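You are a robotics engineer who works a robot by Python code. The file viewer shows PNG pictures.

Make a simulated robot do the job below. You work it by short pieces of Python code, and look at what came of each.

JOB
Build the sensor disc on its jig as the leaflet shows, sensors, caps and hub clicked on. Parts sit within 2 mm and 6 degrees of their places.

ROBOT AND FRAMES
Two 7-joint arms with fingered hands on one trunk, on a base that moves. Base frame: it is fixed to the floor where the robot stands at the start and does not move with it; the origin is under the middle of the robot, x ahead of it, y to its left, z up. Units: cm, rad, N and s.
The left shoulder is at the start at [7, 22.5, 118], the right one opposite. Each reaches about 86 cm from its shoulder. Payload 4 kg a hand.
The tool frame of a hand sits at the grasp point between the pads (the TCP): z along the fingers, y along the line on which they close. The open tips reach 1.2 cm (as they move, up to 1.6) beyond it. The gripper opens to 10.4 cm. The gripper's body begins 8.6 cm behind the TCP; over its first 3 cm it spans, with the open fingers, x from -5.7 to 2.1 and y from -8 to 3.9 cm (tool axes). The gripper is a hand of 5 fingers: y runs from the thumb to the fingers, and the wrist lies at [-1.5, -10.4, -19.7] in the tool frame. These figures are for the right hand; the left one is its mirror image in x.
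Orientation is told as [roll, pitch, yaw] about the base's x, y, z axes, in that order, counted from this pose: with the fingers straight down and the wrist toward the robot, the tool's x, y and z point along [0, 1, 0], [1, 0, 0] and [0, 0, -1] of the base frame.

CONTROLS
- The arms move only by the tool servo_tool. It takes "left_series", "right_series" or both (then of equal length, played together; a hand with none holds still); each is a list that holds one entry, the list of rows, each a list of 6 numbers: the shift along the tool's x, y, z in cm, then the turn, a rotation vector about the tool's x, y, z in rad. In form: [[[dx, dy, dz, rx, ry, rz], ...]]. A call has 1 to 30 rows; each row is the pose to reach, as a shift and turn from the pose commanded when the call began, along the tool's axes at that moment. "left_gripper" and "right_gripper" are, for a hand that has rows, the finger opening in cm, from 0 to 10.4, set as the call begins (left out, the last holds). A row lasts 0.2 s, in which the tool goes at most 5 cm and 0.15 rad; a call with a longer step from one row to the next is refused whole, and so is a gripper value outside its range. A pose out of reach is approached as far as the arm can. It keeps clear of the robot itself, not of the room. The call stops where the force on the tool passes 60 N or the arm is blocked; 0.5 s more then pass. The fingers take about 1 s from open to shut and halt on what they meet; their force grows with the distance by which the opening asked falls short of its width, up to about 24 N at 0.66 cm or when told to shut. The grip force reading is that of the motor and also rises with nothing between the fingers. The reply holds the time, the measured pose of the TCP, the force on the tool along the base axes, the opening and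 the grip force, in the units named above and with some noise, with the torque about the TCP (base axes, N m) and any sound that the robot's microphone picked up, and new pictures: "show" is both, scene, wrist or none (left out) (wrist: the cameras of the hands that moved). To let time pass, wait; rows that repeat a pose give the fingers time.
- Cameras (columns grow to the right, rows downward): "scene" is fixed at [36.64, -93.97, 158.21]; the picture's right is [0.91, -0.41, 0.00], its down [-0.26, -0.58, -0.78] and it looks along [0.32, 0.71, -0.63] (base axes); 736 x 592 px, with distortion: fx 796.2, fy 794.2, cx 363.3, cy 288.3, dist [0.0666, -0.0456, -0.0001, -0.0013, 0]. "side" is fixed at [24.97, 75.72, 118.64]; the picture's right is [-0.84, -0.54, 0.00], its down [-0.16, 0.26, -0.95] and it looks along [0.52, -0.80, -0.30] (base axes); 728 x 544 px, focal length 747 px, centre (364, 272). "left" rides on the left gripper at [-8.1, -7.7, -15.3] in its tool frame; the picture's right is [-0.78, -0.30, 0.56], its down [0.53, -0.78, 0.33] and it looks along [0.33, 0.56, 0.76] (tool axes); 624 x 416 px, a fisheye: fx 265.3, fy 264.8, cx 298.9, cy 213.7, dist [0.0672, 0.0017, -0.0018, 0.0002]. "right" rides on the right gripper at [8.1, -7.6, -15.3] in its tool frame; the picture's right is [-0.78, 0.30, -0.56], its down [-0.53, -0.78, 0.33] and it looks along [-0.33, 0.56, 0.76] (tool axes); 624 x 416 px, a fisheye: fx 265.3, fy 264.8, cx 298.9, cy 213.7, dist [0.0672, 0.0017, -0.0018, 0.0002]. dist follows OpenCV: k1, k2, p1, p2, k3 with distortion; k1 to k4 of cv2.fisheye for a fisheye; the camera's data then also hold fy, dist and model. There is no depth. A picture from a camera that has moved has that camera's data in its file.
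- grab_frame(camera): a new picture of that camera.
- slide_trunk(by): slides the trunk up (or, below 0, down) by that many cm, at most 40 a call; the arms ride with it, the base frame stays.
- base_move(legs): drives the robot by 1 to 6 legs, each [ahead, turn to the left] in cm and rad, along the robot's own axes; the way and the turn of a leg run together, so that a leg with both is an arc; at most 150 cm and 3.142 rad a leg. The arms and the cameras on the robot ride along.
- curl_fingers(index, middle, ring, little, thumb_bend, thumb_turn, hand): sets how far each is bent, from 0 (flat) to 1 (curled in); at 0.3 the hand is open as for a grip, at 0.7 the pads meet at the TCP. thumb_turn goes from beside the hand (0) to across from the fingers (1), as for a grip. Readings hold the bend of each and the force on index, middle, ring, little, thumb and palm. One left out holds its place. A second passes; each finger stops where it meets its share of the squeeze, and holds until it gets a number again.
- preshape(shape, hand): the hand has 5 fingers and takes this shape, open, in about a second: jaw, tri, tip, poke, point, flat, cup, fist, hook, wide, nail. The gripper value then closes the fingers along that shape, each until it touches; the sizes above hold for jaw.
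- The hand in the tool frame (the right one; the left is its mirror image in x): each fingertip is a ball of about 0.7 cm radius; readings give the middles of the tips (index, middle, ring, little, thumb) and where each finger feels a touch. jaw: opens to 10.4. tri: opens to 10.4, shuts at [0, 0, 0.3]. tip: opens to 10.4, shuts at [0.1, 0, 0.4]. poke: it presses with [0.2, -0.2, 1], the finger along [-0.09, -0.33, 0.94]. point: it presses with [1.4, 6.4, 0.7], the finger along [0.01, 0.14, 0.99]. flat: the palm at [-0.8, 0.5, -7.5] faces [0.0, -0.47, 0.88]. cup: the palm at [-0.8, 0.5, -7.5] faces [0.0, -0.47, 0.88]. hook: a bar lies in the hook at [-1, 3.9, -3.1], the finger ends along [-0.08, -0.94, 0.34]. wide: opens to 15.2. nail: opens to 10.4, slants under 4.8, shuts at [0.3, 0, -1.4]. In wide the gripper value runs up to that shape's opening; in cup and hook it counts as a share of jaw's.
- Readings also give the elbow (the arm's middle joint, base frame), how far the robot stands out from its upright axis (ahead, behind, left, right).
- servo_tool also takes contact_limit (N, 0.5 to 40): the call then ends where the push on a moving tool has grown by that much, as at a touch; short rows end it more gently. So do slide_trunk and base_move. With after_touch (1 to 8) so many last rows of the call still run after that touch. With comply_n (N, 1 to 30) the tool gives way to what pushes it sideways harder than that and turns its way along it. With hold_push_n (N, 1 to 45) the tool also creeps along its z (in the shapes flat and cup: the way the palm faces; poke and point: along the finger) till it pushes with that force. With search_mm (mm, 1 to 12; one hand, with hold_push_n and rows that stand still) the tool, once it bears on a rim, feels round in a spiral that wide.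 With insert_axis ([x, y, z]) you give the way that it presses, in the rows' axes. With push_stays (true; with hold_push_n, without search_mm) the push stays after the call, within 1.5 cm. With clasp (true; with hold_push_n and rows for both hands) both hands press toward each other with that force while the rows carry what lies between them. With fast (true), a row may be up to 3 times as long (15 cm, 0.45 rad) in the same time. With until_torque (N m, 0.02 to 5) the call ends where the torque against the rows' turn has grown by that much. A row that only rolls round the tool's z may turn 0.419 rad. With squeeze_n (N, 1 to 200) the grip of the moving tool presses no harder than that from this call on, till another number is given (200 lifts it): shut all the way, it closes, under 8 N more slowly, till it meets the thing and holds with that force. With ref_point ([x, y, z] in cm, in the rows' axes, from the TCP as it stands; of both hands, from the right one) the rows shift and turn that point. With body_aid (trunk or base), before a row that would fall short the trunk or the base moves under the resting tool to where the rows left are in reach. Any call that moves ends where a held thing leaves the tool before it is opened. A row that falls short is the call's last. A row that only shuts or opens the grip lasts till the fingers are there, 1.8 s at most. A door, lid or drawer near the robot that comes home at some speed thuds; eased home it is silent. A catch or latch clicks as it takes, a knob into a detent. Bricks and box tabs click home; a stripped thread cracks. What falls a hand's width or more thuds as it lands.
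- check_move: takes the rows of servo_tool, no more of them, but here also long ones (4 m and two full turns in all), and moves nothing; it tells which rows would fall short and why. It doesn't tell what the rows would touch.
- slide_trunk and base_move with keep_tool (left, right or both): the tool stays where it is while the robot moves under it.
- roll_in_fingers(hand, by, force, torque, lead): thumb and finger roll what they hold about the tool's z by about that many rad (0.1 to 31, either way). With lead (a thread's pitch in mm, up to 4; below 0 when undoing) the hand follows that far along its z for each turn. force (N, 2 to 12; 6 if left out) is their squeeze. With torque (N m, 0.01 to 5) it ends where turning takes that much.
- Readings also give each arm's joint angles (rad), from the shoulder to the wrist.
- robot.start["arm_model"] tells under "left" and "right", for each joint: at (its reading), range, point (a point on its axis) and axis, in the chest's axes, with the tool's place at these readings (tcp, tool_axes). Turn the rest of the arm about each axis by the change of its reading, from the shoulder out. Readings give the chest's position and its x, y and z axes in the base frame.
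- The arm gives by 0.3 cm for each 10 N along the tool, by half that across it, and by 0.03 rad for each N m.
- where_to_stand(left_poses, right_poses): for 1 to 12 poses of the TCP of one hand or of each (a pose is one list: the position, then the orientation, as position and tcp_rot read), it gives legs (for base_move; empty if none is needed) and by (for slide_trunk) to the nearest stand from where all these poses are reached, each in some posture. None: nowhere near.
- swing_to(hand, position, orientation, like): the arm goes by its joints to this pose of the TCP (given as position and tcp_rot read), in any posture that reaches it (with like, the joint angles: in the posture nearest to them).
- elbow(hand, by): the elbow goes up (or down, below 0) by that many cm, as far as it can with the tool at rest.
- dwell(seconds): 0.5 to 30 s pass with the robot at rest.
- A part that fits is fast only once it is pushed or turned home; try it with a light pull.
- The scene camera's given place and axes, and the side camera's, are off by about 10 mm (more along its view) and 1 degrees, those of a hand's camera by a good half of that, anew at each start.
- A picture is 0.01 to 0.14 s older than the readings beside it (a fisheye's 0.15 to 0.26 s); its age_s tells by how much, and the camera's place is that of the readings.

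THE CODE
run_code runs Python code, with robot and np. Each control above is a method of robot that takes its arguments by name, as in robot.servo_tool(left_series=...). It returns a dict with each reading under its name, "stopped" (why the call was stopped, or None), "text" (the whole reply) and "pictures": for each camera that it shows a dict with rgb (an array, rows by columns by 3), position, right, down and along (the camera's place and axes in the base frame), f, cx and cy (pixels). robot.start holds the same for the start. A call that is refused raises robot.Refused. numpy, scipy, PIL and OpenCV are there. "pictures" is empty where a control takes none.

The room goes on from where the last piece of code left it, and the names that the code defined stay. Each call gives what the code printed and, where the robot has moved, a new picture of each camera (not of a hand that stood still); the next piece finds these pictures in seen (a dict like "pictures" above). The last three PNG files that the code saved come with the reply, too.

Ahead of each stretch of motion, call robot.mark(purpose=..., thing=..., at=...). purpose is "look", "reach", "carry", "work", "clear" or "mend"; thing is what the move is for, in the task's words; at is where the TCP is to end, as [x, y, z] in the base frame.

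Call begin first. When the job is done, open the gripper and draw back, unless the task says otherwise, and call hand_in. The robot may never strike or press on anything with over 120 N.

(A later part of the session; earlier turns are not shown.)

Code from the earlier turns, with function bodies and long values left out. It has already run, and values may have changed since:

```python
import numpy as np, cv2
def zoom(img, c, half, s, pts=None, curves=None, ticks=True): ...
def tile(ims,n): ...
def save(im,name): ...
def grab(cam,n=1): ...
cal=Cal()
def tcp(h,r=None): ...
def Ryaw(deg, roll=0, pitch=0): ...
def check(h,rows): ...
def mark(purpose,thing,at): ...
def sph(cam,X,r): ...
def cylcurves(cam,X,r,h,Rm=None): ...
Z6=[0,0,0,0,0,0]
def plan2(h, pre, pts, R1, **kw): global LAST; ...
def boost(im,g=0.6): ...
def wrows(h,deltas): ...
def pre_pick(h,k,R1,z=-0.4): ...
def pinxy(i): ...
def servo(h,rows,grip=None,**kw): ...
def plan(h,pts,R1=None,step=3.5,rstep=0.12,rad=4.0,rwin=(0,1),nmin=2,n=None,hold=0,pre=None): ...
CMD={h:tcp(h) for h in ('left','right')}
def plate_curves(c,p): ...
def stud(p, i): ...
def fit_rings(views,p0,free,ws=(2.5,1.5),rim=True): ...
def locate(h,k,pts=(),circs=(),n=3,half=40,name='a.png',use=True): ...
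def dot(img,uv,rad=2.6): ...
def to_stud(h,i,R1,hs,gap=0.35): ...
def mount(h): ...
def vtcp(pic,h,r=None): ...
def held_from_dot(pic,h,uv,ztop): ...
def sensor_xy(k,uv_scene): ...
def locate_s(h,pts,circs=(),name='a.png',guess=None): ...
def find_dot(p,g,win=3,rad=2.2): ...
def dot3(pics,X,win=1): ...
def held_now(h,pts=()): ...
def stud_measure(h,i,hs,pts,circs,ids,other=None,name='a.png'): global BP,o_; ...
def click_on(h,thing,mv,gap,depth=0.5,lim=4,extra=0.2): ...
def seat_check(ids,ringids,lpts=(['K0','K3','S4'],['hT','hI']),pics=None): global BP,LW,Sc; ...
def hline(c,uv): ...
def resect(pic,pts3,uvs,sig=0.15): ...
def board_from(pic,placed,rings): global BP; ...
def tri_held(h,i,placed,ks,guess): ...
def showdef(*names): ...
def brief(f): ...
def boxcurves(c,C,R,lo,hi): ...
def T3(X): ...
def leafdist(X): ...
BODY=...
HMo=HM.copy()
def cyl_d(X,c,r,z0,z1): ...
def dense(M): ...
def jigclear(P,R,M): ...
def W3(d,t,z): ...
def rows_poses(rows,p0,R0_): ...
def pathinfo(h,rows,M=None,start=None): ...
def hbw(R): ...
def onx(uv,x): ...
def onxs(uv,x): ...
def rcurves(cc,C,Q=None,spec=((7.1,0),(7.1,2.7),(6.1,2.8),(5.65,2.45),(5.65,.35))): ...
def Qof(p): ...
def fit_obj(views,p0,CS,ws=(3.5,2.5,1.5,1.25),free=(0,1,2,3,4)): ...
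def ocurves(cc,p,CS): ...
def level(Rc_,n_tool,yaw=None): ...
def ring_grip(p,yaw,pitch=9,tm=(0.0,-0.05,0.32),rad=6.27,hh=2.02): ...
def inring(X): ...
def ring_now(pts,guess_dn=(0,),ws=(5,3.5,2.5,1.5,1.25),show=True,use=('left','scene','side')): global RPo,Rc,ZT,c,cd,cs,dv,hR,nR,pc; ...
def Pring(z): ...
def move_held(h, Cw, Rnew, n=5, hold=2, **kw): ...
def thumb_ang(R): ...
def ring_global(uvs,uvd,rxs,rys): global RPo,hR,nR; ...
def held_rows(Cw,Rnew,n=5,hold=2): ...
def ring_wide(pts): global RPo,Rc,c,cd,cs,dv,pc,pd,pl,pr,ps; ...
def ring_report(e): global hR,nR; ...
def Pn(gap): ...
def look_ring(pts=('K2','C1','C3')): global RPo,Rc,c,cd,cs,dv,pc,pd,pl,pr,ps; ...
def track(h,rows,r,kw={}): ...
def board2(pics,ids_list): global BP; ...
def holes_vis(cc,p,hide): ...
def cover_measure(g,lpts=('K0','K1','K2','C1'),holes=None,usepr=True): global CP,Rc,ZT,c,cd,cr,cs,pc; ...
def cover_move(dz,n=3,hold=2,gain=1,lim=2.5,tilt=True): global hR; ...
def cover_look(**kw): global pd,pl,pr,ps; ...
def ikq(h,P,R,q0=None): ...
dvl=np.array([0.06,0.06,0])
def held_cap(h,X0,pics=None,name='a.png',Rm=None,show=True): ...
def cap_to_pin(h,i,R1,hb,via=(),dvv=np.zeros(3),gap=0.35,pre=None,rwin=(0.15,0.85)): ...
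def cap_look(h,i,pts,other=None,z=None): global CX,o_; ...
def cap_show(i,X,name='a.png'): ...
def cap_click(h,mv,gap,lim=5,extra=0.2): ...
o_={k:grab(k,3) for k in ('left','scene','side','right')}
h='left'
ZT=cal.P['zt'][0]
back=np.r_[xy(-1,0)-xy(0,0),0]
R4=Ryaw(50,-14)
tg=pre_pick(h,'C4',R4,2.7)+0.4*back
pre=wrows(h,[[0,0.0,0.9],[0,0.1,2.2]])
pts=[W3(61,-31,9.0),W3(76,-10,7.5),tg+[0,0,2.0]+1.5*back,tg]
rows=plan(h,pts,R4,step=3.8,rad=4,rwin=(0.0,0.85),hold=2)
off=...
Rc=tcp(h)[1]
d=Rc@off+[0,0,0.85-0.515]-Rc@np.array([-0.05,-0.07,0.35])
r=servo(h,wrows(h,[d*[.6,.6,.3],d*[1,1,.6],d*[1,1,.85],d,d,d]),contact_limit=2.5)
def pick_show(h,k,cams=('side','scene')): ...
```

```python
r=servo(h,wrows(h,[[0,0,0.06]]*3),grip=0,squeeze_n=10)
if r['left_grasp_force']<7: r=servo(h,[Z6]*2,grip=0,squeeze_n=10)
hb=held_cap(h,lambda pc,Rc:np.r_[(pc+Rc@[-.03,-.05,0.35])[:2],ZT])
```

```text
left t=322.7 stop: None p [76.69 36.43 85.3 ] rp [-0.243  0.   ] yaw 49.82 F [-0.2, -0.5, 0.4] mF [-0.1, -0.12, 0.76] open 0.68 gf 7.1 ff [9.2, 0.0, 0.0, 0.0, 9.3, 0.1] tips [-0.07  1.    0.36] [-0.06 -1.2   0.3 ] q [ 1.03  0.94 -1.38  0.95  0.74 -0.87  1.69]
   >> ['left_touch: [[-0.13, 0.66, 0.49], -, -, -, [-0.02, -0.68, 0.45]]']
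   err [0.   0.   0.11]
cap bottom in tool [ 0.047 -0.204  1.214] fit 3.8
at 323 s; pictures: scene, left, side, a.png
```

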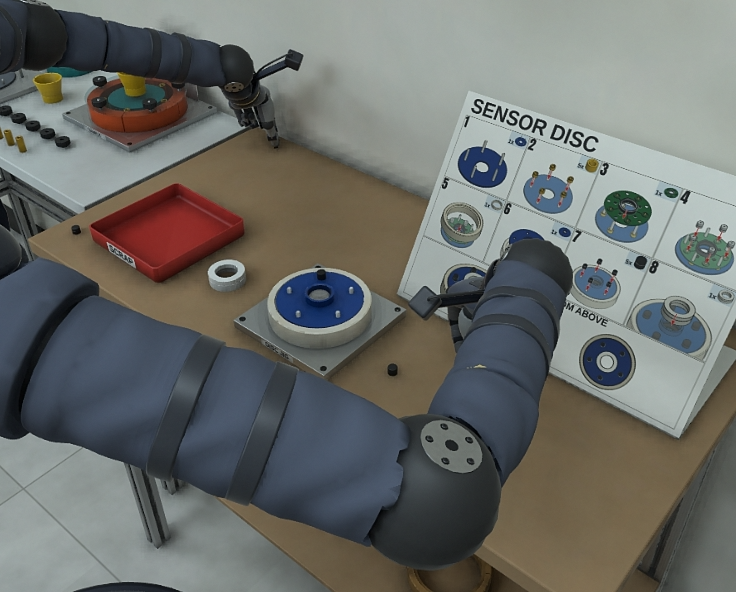

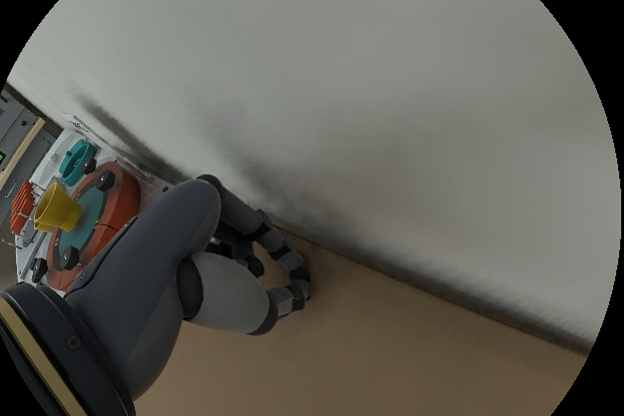

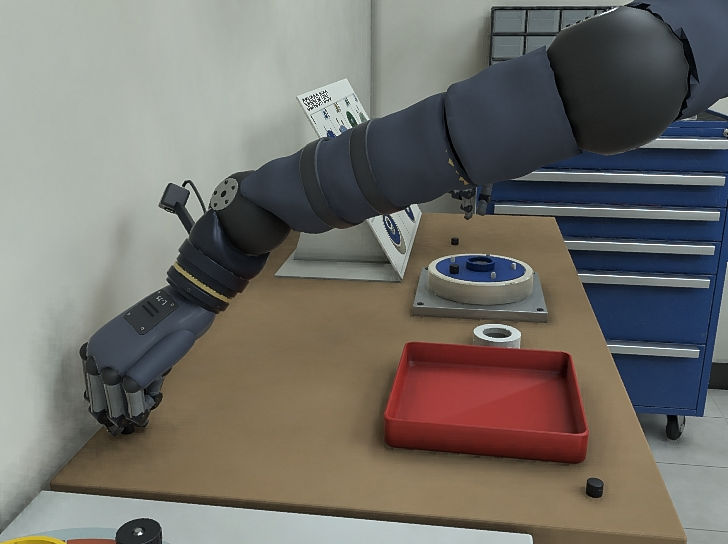

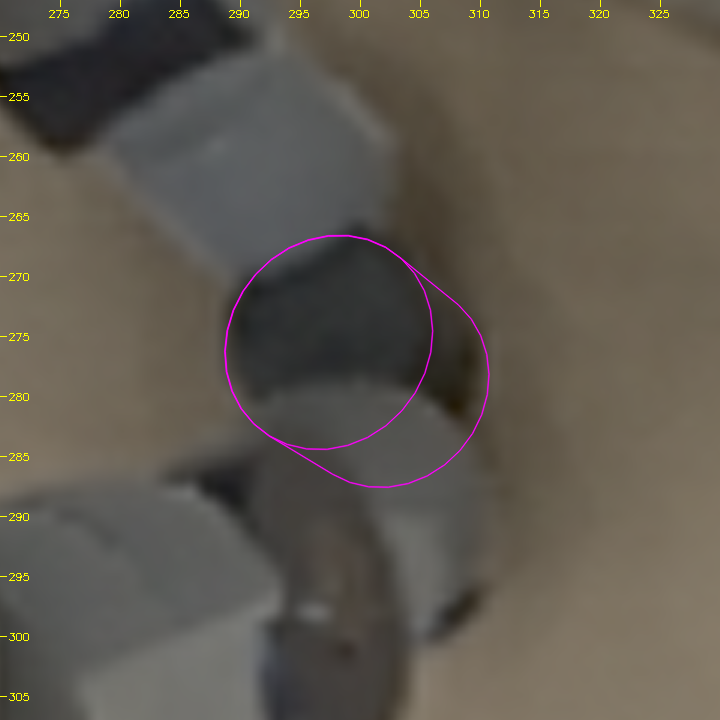

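```python
hb=np.array([0.10,-0.08,1.21]); R1=Ryaw(-10,-14)
pre=wrows(h,[np.r_[back[:2]*0.1,.7],np.r_[back[:2]*0.6,1.7]])
via=[W3(80,-4,6.0),W3(58,-29,9.3)]
C=np.r_[pinxy(4),ZT+5.0]; tg=C+[0,0,.35]-R1@hb; hi=tg+[0,0,1.0]
rows=plan(h,via+[hi+[0,0,0.8],hi],R1,step=3.0,rad=3,rwin=(0.1,0.85),pre=pre); pathinfo(h,rows); print(check(h,rows))
```

```text
[84.8  0.8  1.8] wall 0.8 leaf 35.5 ring 15.9 jig 36.3
[84.3  0.8  2.8] wall 1.3 leaf 35.3 ring 16.2 jig 36.4
[83.5 -0.   3.4] wall 2.1 leaf 34.3 ring 15.3 jig 35.6
[82.6 -1.1  4.1] wall 3.0 leaf 33.2 ring 14.2 jig 34.7
[81.5 -2.3  4.9] wall 4.1 leaf 31.9 ring 13.0 jig 33.7
[80.3 -3.7  5.6] wall 5.2 leaf 30.5 ring 11.6 jig 32.8
[78.8 -5.3  6.1] wall 6.5 leaf 29.1 ring 10.2 jig 31.8
[77.2 -7.1  6.4] wall 8.0 leaf 27.7 ring 8.4 jig 30.6
[75.5 -9.1  6.7] wall 9.5 leaf 26.4 ring 6.7 jig 29.0
[ 73.7 -11.1   7. ] wall 11.2 leaf 25.3 ring 5.4 jig 27.5
[ 71.8 -13.3   7.2] wall 12.9 leaf 24.4 ring 4.5 jig 25.6
[ 69.9 -15.5   7.5] wall 14.8 leaf 23.9 ring 4.2 jig 23.0
[ 67.9 -17.7   7.8] wall 16.6 leaf 23.7 ring 4.1 jig 20.4
[ 66.  -19.9   8.1] wall 18.5 leaf 23.9 ring 4.4 jig 17.8
[ 64.1 -22.1   8.4] wall 20.4 leaf 22.9 ring 4.7 jig 15.2
[ 62.2 -24.3   8.7] wall 22.2 leaf 20.9 ring 5.6 jig 12.7
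[ 60.4 -26.3   9. ] wall 24.0 leaf 19.2 ring 6.9 jig 10.5
[ 58.6 -28.3   9.1] wall 25.7 leaf 17.7 ring 8.7 jig 8.4
[ 57.  -30.1   9.1] wall 27.0 leaf 16.5 ring 10.4 jig 6.6
[ 55.5 -31.8   9. ] wall 28.4 leaf 15.7 ring 12.1 jig 5.0
[ 54.2 -33.3   8.8] wall 29.7 leaf 15.2 ring 13.3 jig 3.8
[ 53.  -34.6   8.6] wall 30.9 leaf 14.9 ring 14.4 jig 2.8
[ 52.  -35.8   8.3] wall 31.9 leaf 14.8 ring 15.2 jig 2.3
[ 51.4 -36.4   7.6] wall 32.5 leaf 14.5 ring 15.5 jig 1.6
every row is in reach
left fingertips at the last pose, as now bent (base frame): [[63.1, -11.4, 91.3], [61.2, -9.6, 96.6], [60.4, -8.0, 96.8], [60.0, -6.8, 97.2], [61.0, -11.9, 91.3]]
at 323 s; pictures: scene, side
```

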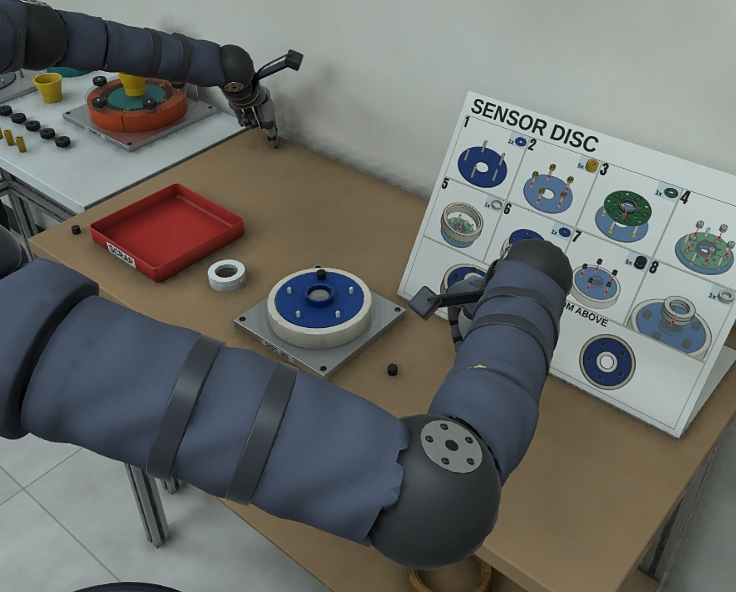

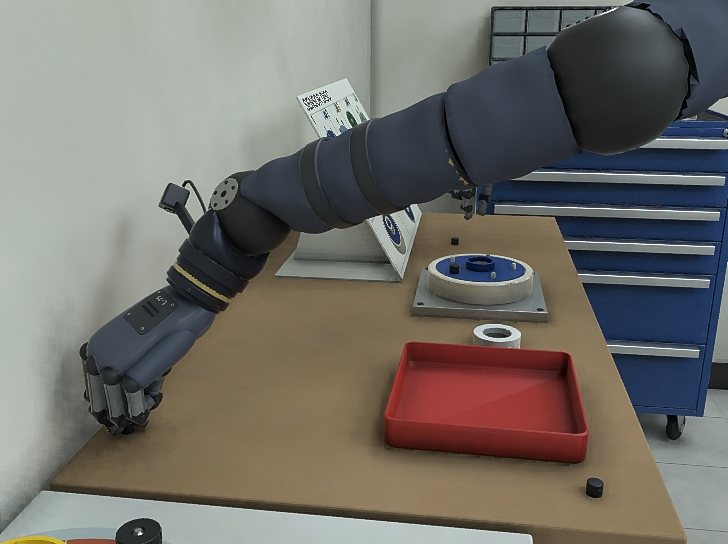

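```python
r=cap_to_pin(h,4,R1,hb,via=via,dvv=dvl*0.5,gap=0.35,pre=pre,rwin=(0.1,0.85))
if not r['stopped']: mv,gap=cap_look(h,4,['K0','K3'],'right')
save(o_['left']['rgb'],'b.png')
```

```text
left t=328.0 stop: None p [ 62.05 -11.62  91.61] rp [-0.24  -0.003] yaw -9.94 F [0.2, -0.1, -0.7] mF None open 0.75 gf 4.2 ff [4.4, 0.0, 0.1, 0.1, 4.5, 0.0] tips [-0.07  1.    0.36] [-0.09 -1.27  0.37] q [ 0.99  0.83 -1.53  2.24  0.35 -1.34  1.77]
   >> ['left_touch: [[-0.2, 0.49, 0.5], -, -, -, [-0.14, -0.74, 0.44]]']
   err [ 0.09 -0.15 -0.04]
left t=329.2 stop: None p [ 62.03 -11.31  90.66] rp [-0.24  -0.003] yaw -9.94 F [-0.6, 0.5, 0.5] mF [-0.22, 0.37, 0.03] open 0.75 gf 4.4 ff [4.5, 0.0, 0.0, 0.0, 4.4, 0.0] tips [-0.07  1.    0.36] [-0.02 -1.3   0.32] q [ 0.99  0.84 -1.56  2.22  0.32 -1.32  1.79]
   >> ['left_touch: [[-0.08, 0.5, 0.49], -, -, -, [-0.15, -0.69, 0.44]]']
   err [ 0.15  0.04 -0.03]
89 left [ 0.001  0.    -0.     0.004  0.081  0.031] K0(-0.1,-0.0) K3(-0.3,2.0) 
90 right [-0.001 -0.001 -0.     0.05  -0.038 -0.026] K0(-0.0,-0.1) K1(0.0,0.1) K2(0.0,0.2) C1(0.1,0.1) 
cap in tool [ 0.056 -0.203  1.22 ] move [ 0.037 -0.008] gap 0.32 fit 5.2 dv [ 0.022 -0.052 -0.011]
at 329 s; pictures: scene, left, side, a.png, b.png
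```

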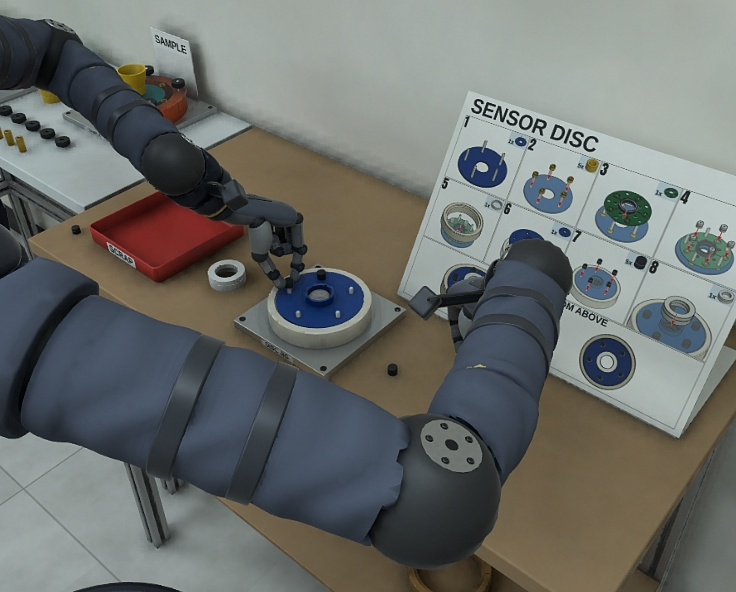

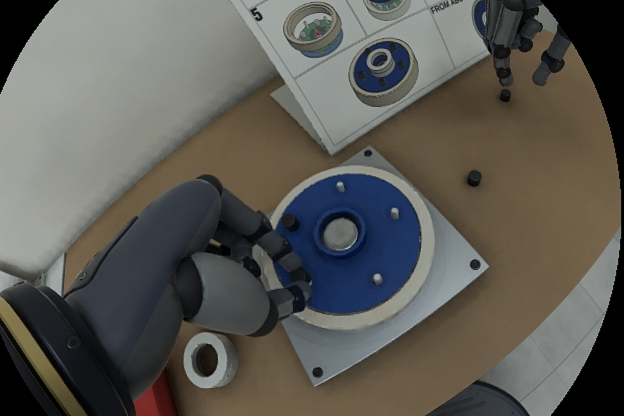

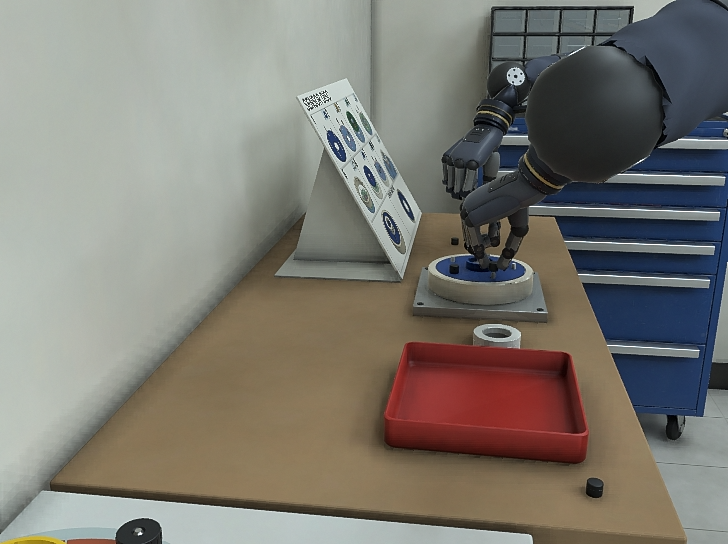

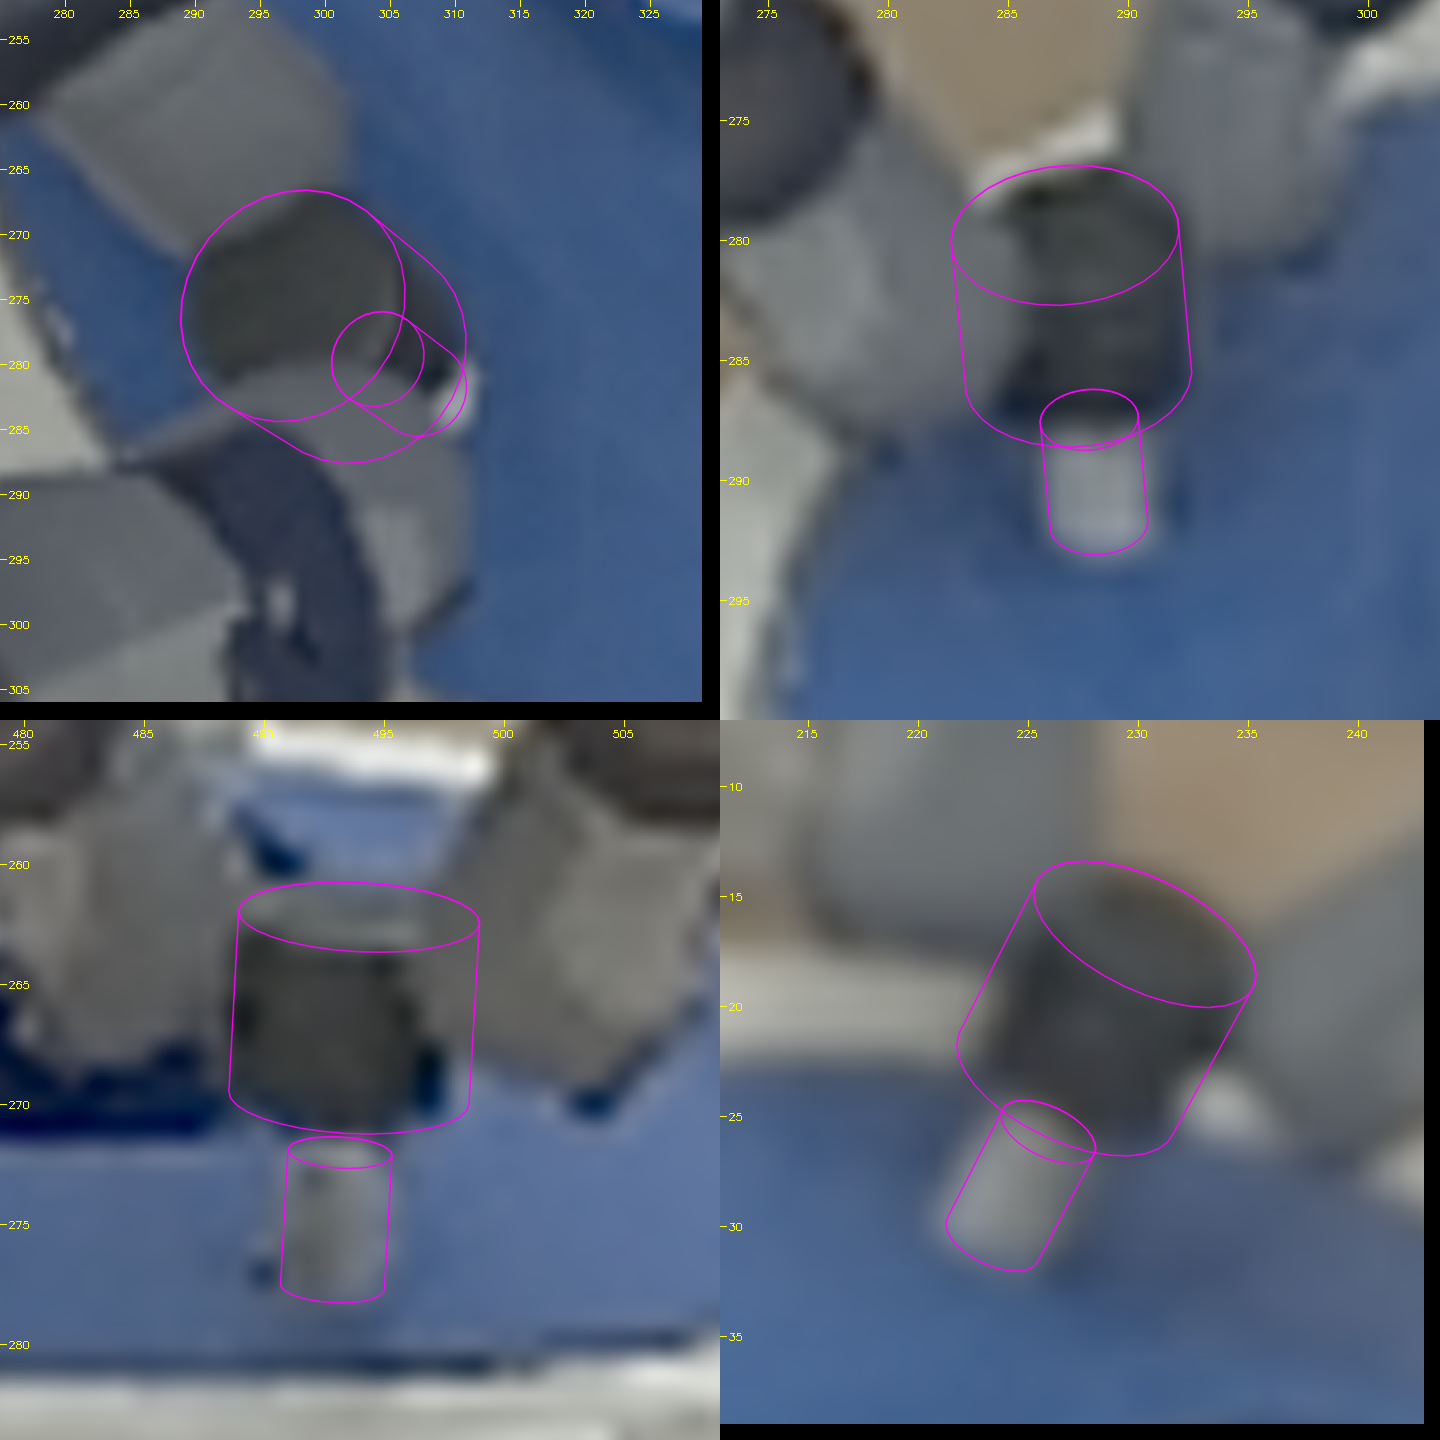

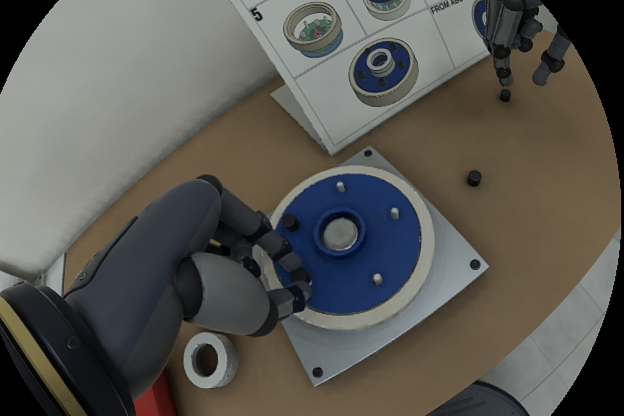

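```python
r,zs=cap_click(h,mv*0.5,gap,lim=3,extra=-0.05)
o_={k:grab(k,3) for k in ('left','scene','side','right')}
cap_show(4,np.r_[pinxy(4),ZT+4.23+0.2])
```

```text
left t=330.0 stop: None p [ 61.99 -11.43  90.5 ] rp [-0.24  -0.003] yaw -9.94 F [1.1, -1.1, -0.7] mF None open 0.75 gf 4.7 ff [4.6, 0.0, 0.0, 0.1, 4.5, 0.0] tips [-0.07  1.    0.36] [-0.02 -1.3   0.32] q [ 0.99  0.83 -1.56  2.22  0.32 -1.31  1.79]
   >> ['left_touch: [[-0.12, 0.51, 0.48], -, -, -, [-0.11, -0.67, 0.4]]']
   err [ 0.06 -0.08 -0.04]
   off line [-0.06 -0.12] gap 0.16
left t=331.6 stop: None p [ 62.03 -11.29  89.75] rp [-0.242 -0.005] yaw -9.94 F [0.9, 0.5, 1.6] mF None open 0.76 gf 3.7 ff [4.8, 0.0, 0.0, 0.0, 5.3, 0.1] tips [-0.07  1.    0.36] [-0.02 -1.3   0.32] q [ 0.97  0.83 -1.57  2.21  0.3  -1.3   1.79]
   >> ['left_touch: [[-0.08, 0.5, 0.54], -, -, -, [-0.14, -0.74, 0.41]]']
   err [ 0.03 -0.04  0.1 ]
above seat 0.18 False off [-0.02  0.02]
at 332 s; pictures: scene, left, side, a.png
```

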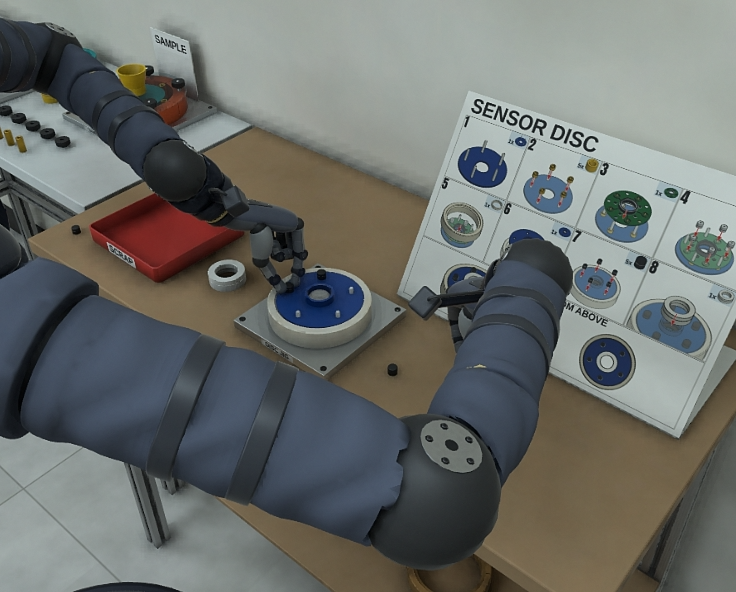

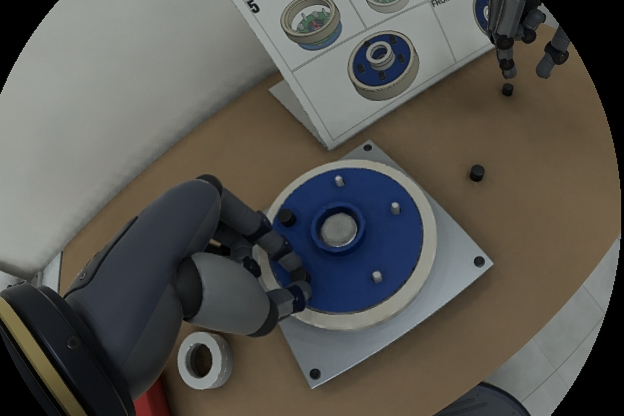

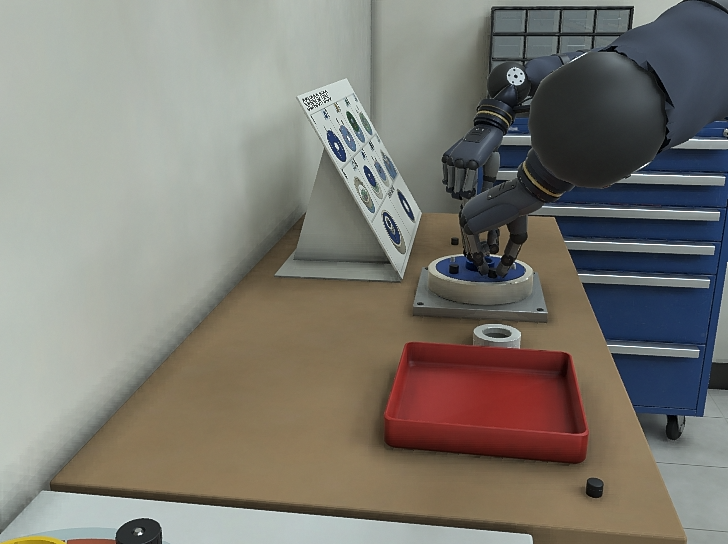

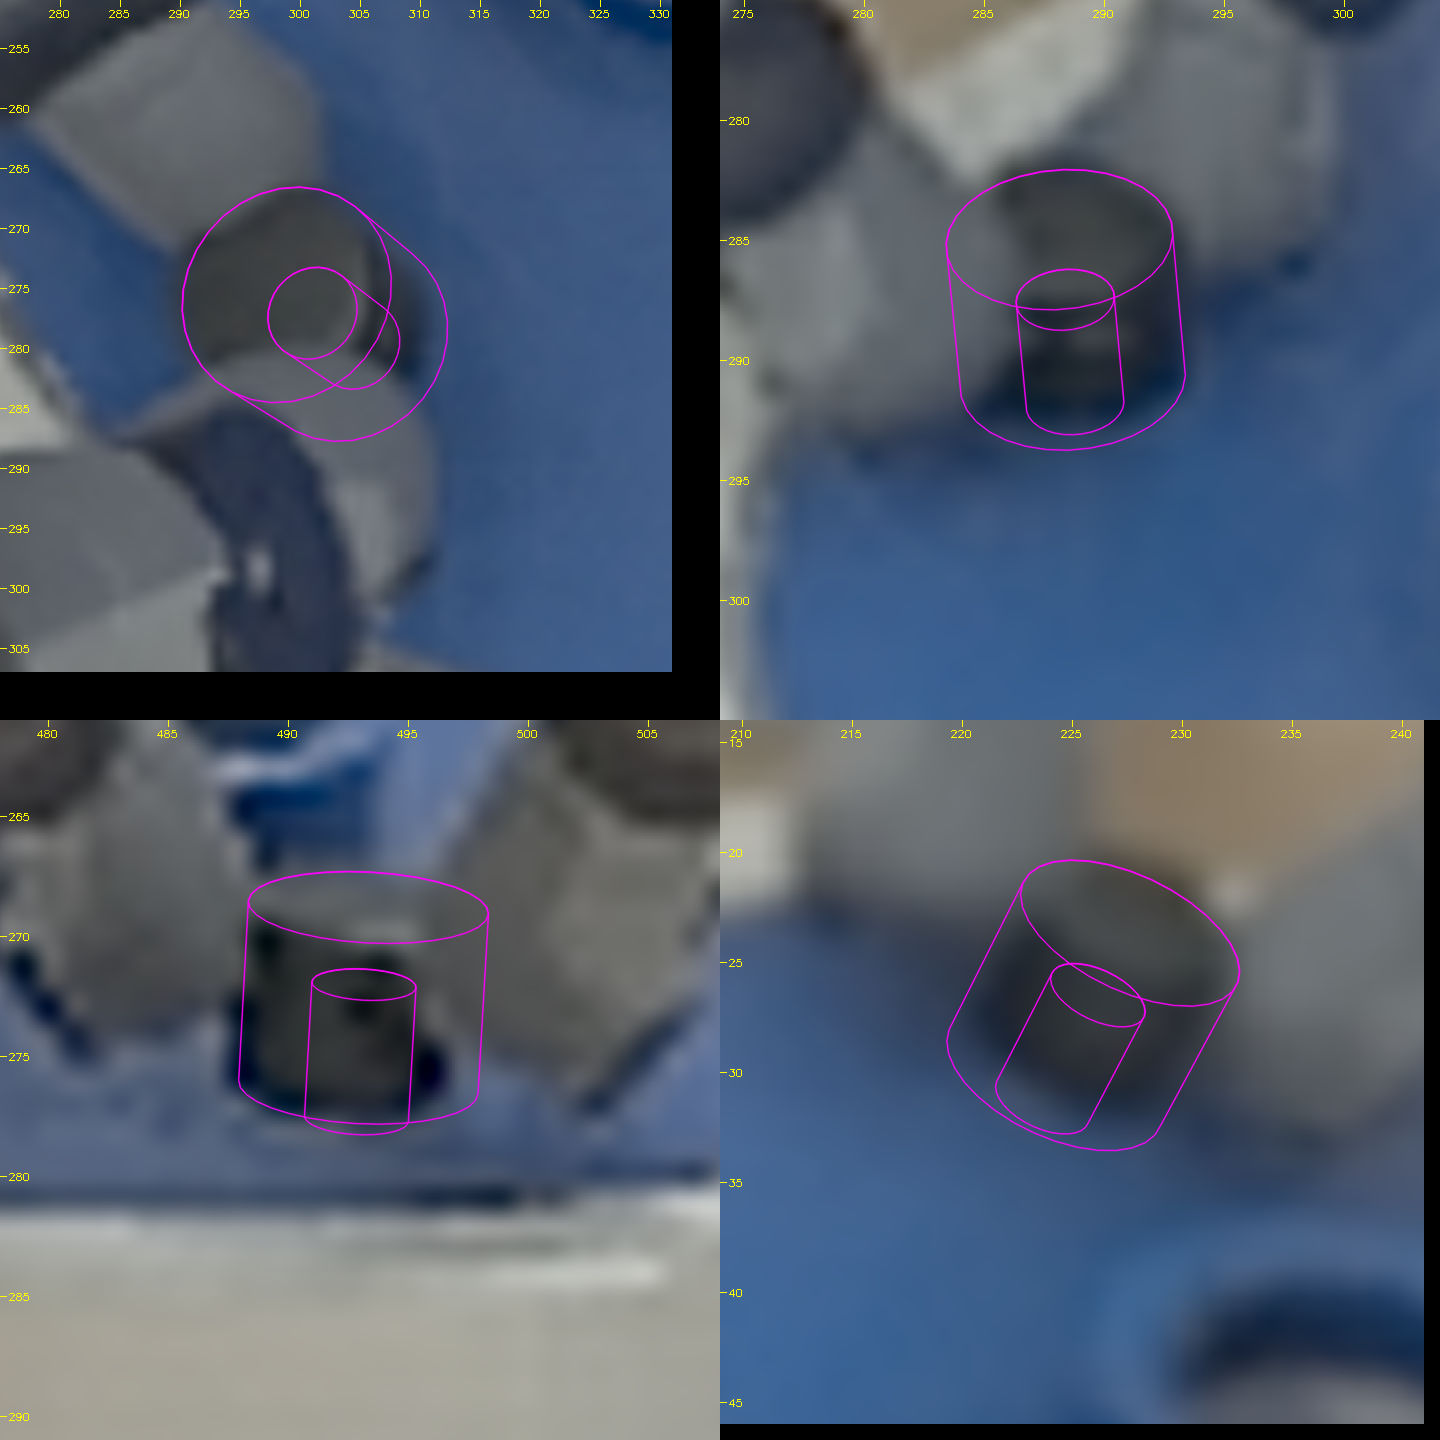

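```python
def top_press(h,i,R1=None,dvv=np.zeros(3),lim=15,depth=1.25):
    ZT=cal.P['zt'][0]; R1=CMD[h][1] if R1 is None else R1
    tg=np.r_[pinxy(i),ZT+4.23+0.22+1.03+0.2+1.1]-dvv-R1@np.array([0,-0.03,0]); p0=CMD[h][0]
    mark('work','cap',tg-[0,0,0.45])
    rows=plan(h,[np.r_[(p0[:2]+tg[:2])/2,(p0[2]+tg[2])/2],tg],R1,n=3,pre=[Z6])
    r=servo(h,rows,grip=1.7)
    if r['stopped']: return r
    e=(tg-tcp(h)[0])*[1,1,0]; e=np.where(np.abs(e)<0.08,0,e*0.7)
    r=servo(h,[Z6]+wrows(h,[e+[0,0,-z] for z in np.r_[0.15,np.linspace(0.35,depth,6)]]),grip=0,squeeze_n=10,contact_limit=lim)
    print('SNAP' if 'heard' in r['text'] else 'no snap','tips over table %.2f'%(tcp(h)[0][2]-1.1-ZT),'off',(tcp(h)[0]-tg)[:2].round(2)); return r
r=top_press(h,4,Ryaw(-10),dvv=np.array([0.02,-0.03,0]))
o_={k:grab(k,3) for k in ('left','scene','side','right')}
cap_show(4,np.r_[pinxy(4),ZT+4.23])
```

```text
left t=333.5 stop: None p [ 61.99 -11.57  90.82] rp [-0.003  0.001] yaw -9.94 F [1.0, 0.4, 1.1] mF None open 1.66 gf 0.1 ff [0.0, 0.0, 0.0, 0.0, 0.0, 0.0] tips [0.02 1.63 0.39] [ 0.01 -1.57  0.27] q [ 1.05  0.67 -1.58  2.17  0.4  -1.6   1.69]
   err [ 0.02  0.04 -0.09]
left t=336.3 stop: stopped in row 8 (left hand): the force on the tool changed by as much as was asked; the commanded pose now lies on the row's line, as far along as the tool got p [ 62.1  -11.8   90.35] rp [-0.006 -0.002] yaw -10.00 F [0.2, -0.3, 3.9] mF None open 0.01 gf 10.1 ff [0.0, 0.1, 0.0, 0.0, 0.0, 0.1] tips [-0.19  0.36  0.37] [ 0.15 -0.59  0.26] q [ 1.06  0.67 -1.6   2.16  0.4  -1.59  1.7 ]
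   >> ['heard: snap', "stopped in row 8 (left hand): the force on the tool changed by as much as was asked; the commanded pose now lies on the row's line, as far along as the tool got"]
SNAP tips over table 5.12 off [ 0.13 -0.19]
at 336 s; pictures: scene, left, side, a.png
```

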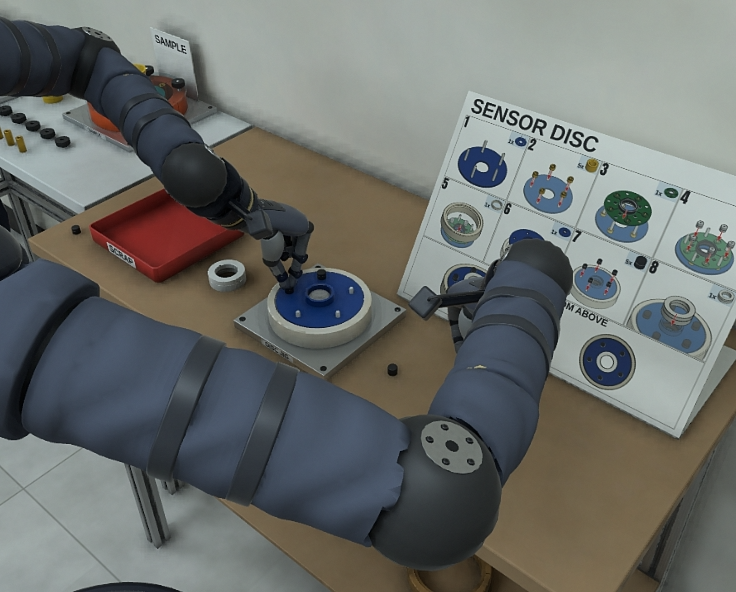

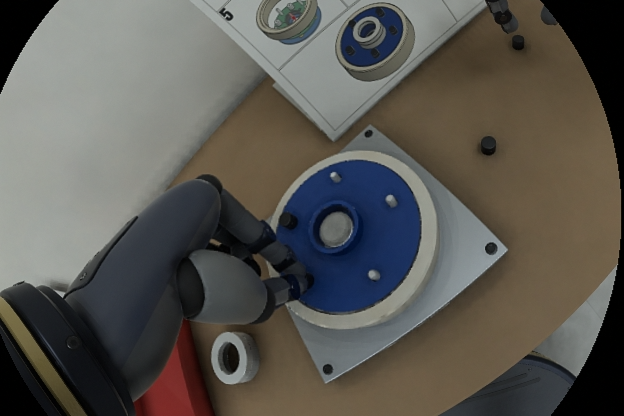

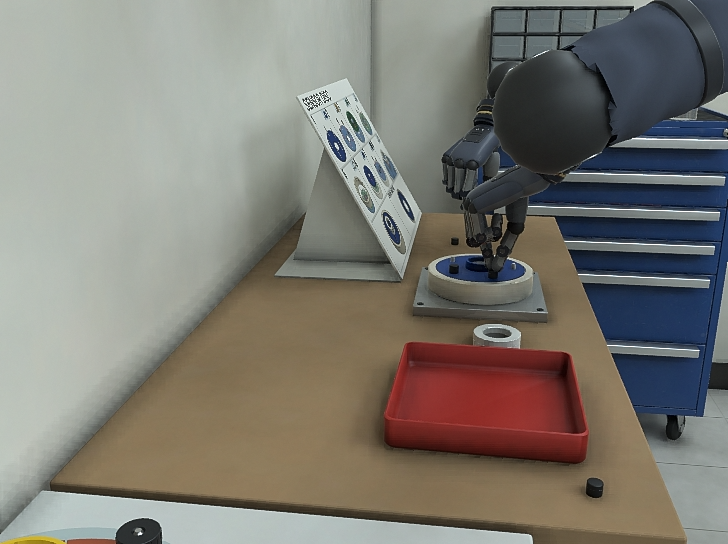

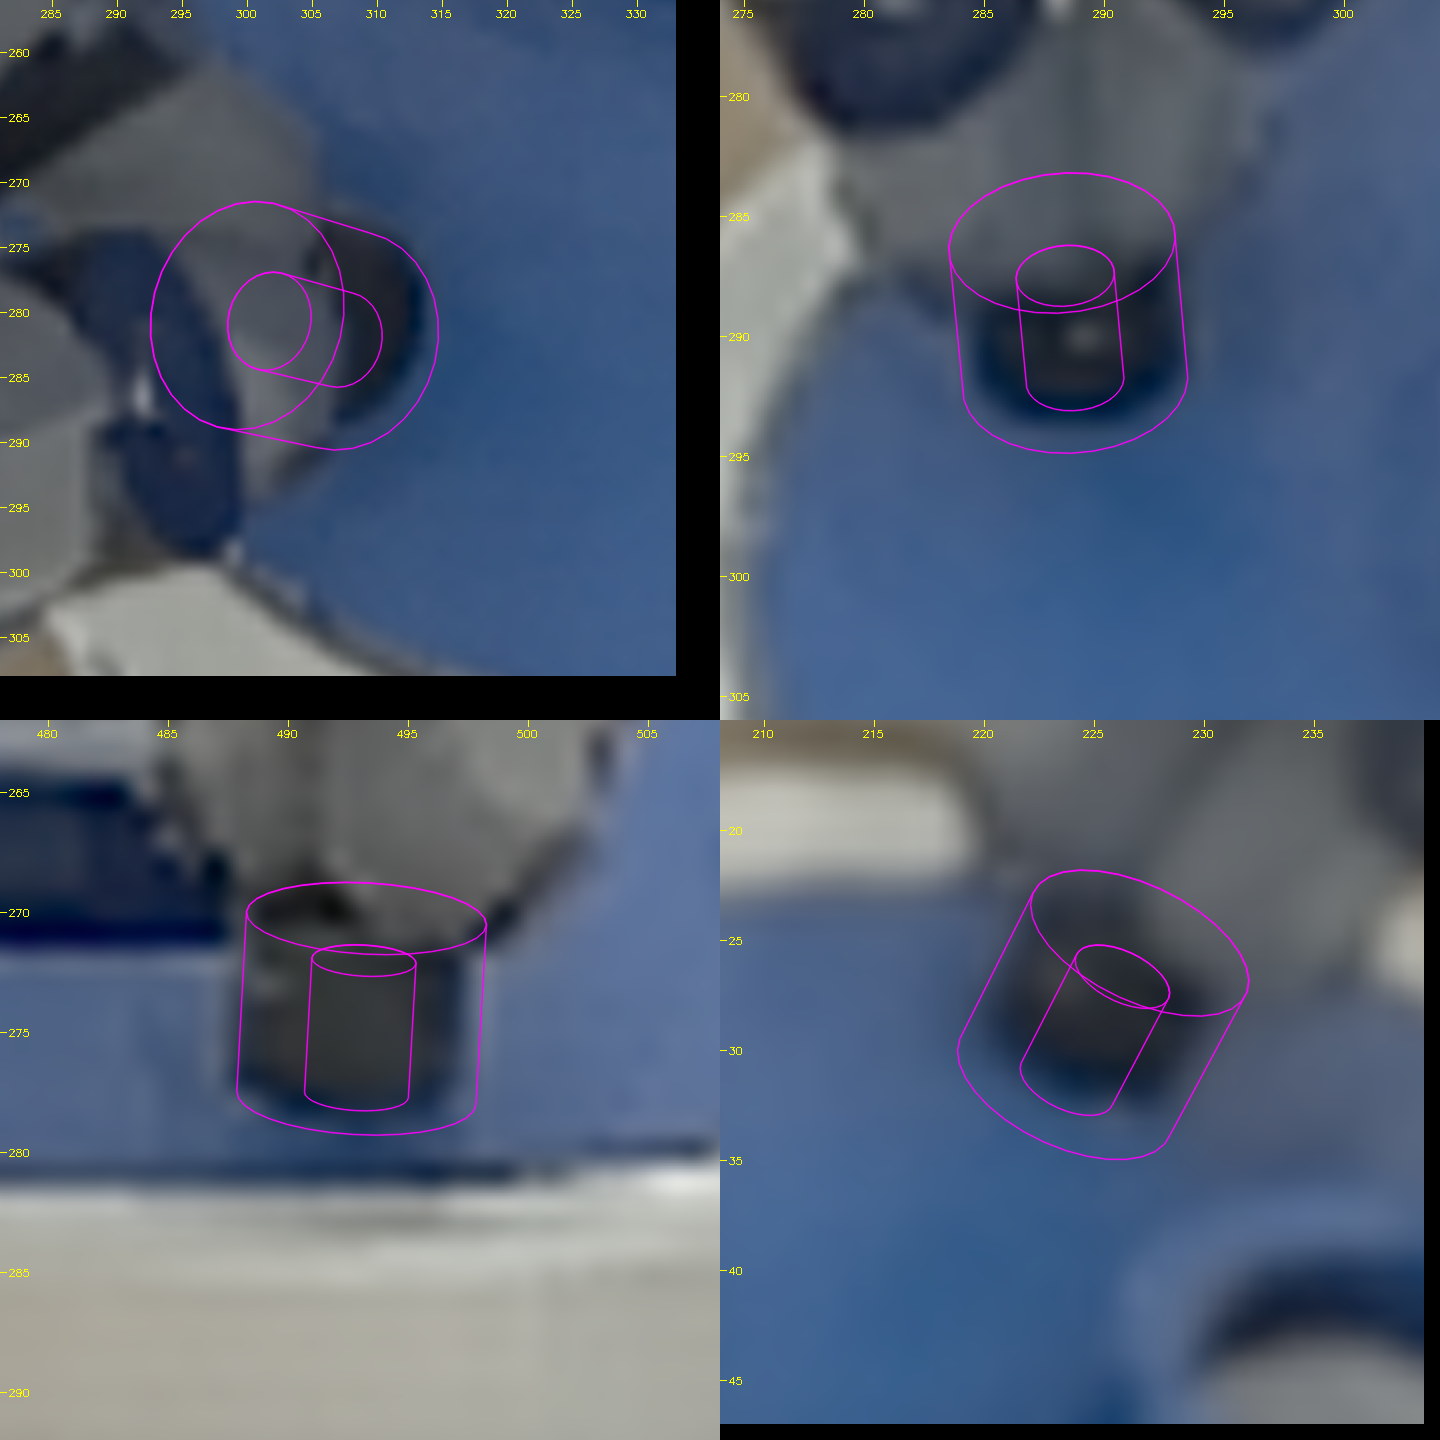

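```python
R5=Ryaw(-20); tg=pre_pick(h,'C5',R5,2.6)
pts=[W3(50,-30,9.3),W3(45.5,-3,7.5),tg+[0,0,2.2],tg]
pre=wrows(h,[[0,0,0.7],[0,0.1,1.8]])
rows=plan(h,pts,R5,step=3.8,rad=4,rwin=(0.0,0.85),hold=2,pre=pre)
M=np.vstack([dense(HMo),BODY])
for P,R in rows_poses(rows,*CMD[h]):
    W=T3(P+M[:,:3]@R.T); lo=np.array([43.8,-16,ZT]); hi_=np.array([61.5,1,ZT+2.8]); dd=np.linalg.norm(np.maximum(np.maximum(lo-W,W-hi_),0),axis=1)-M[:,3]
    print(T3(P)[0].round(1)-[0,0,round(ZT,1)],'tray %.1f'%dd.min())
print(check(h,rows), ikq(h,tg,R5))
```

```text
[ 51.4 -36.8   6.8] tray 18.3
[ 51.4 -36.7   7.9] tray 18.8
[ 51.1 -35.1   8.3] tray 17.6
[ 50.6 -33.    8.7] tray 16.1
[ 50.1 -30.4   9. ] tray 14.5
[ 49.6 -27.4   9.1] tray 11.8
[ 49.  -24.2   8.9] tray 8.9
[ 48.4 -20.6   8.7] tray 6.2
[ 47.8 -17.    8.4] tray 4.6
[ 47.2 -13.2   8.2] tray 4.4
[46.6 -9.6  7.9] tray 4.1
[46.  -6.1  7.7] tray 3.9
[45.4 -2.8  7.2] tray 3.4
[44.9  0.1  6.4] tray 2.6
[44.5  2.5  5.5] tray 1.8
[44.2  4.2  4.2] tray 2.1
[44.1  4.6  2.6] tray 1.8
[44.1  4.6  2.6] tray 1.8
[44.1  4.6  2.6] tray 1.8
left hand would fall short: row 8, 9, 10, 11, 12, 13 (row 8: joint 4 at its end (1 is at the shoulder); short by 0.8 cm and 0.0 rad; another posture of the arm reaches the last pose; with body_aid the robot looks for a place from which the rows are in reach)
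left fingertips at the last pose, as now bent (base frame): [[38.2, 22.6, 86.6], [37.5, 23.7, 92.7], [37.2, 25.2, 93.4], [36.9, 26.4, 93.9], [37.3, 22.9, 86.7]] (array([ 1.03,  2.01, -2.06,  2.17, -0.34, -0.2 ,  1.7 ]), np.float64(0.0), array([ 20.,  19., 132.]))
at 336 s; pictures: scene, side
```

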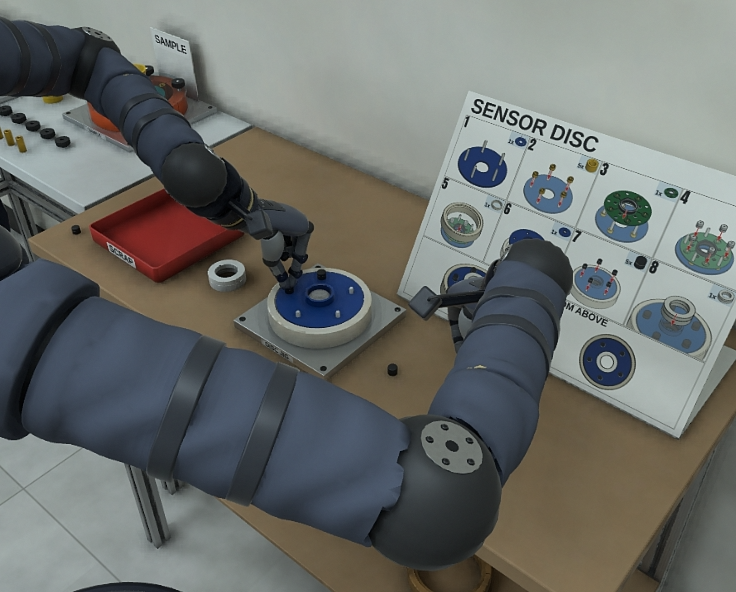

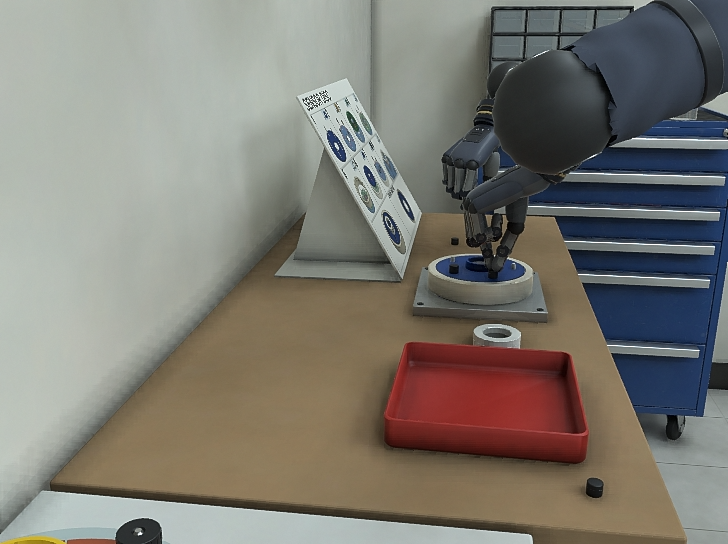

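```python
def trayd(P,R):
    W=T3(P+M[:,:3]@R.T); lo=np.array([43.8,-16,ZT]); hi_=np.array([61.5,1,ZT+2.8]); return (np.linalg.norm(np.maximum(np.maximum(lo-W,W-hi_),0),axis=1)-M[:,3]).min()
R5=Ryaw(-28); tg=pre_pick(h,'C5',R5,2.6)
print('tray at pick',trayd(pre_pick(h,'C5',R5,1.1),R5))
pts=[W3(52,-29,8.7),W3(51,-14,7.6),W3(47,0,7.0),tg+[0,0,2.0],tg]
rows=plan(h,pts,R5,step=3.8,rad=5,rwin=(0.0,0.5),hold=2,pre=pre)
print([round(trayd(P,R),1) for P,R in rows_poses(rows,*CMD[h])])
print(check(h,rows))
```

```text
tray at pick 1.003519755387169
[np.float64(18.3), np.float64(18.8), np.float64(17.5), np.float64(16.0), np.float64(14.3), np.float64(11.8), np.float64(9.0), np.float64(6.2), np.float64(4.2), np.float64(3.9), np.float64(3.7), np.float64(3.5), np.float64(3.4), np.float64(3.1), np.float64(2.5), np.float64(1.9), np.float64(2.0), np.float64(1.5), np.float64(1.5), np.float64(1.5)]
every row is in reach
left fingertips at the last pose, as now bent (base frame): [[38.2, 22.6, 86.6], [37.7, 23.7, 92.7], [37.6, 25.3, 93.4], [37.4, 26.5, 93.9], [37.3, 22.9, 86.7]]
at 336 s; pictures: scene, side
```

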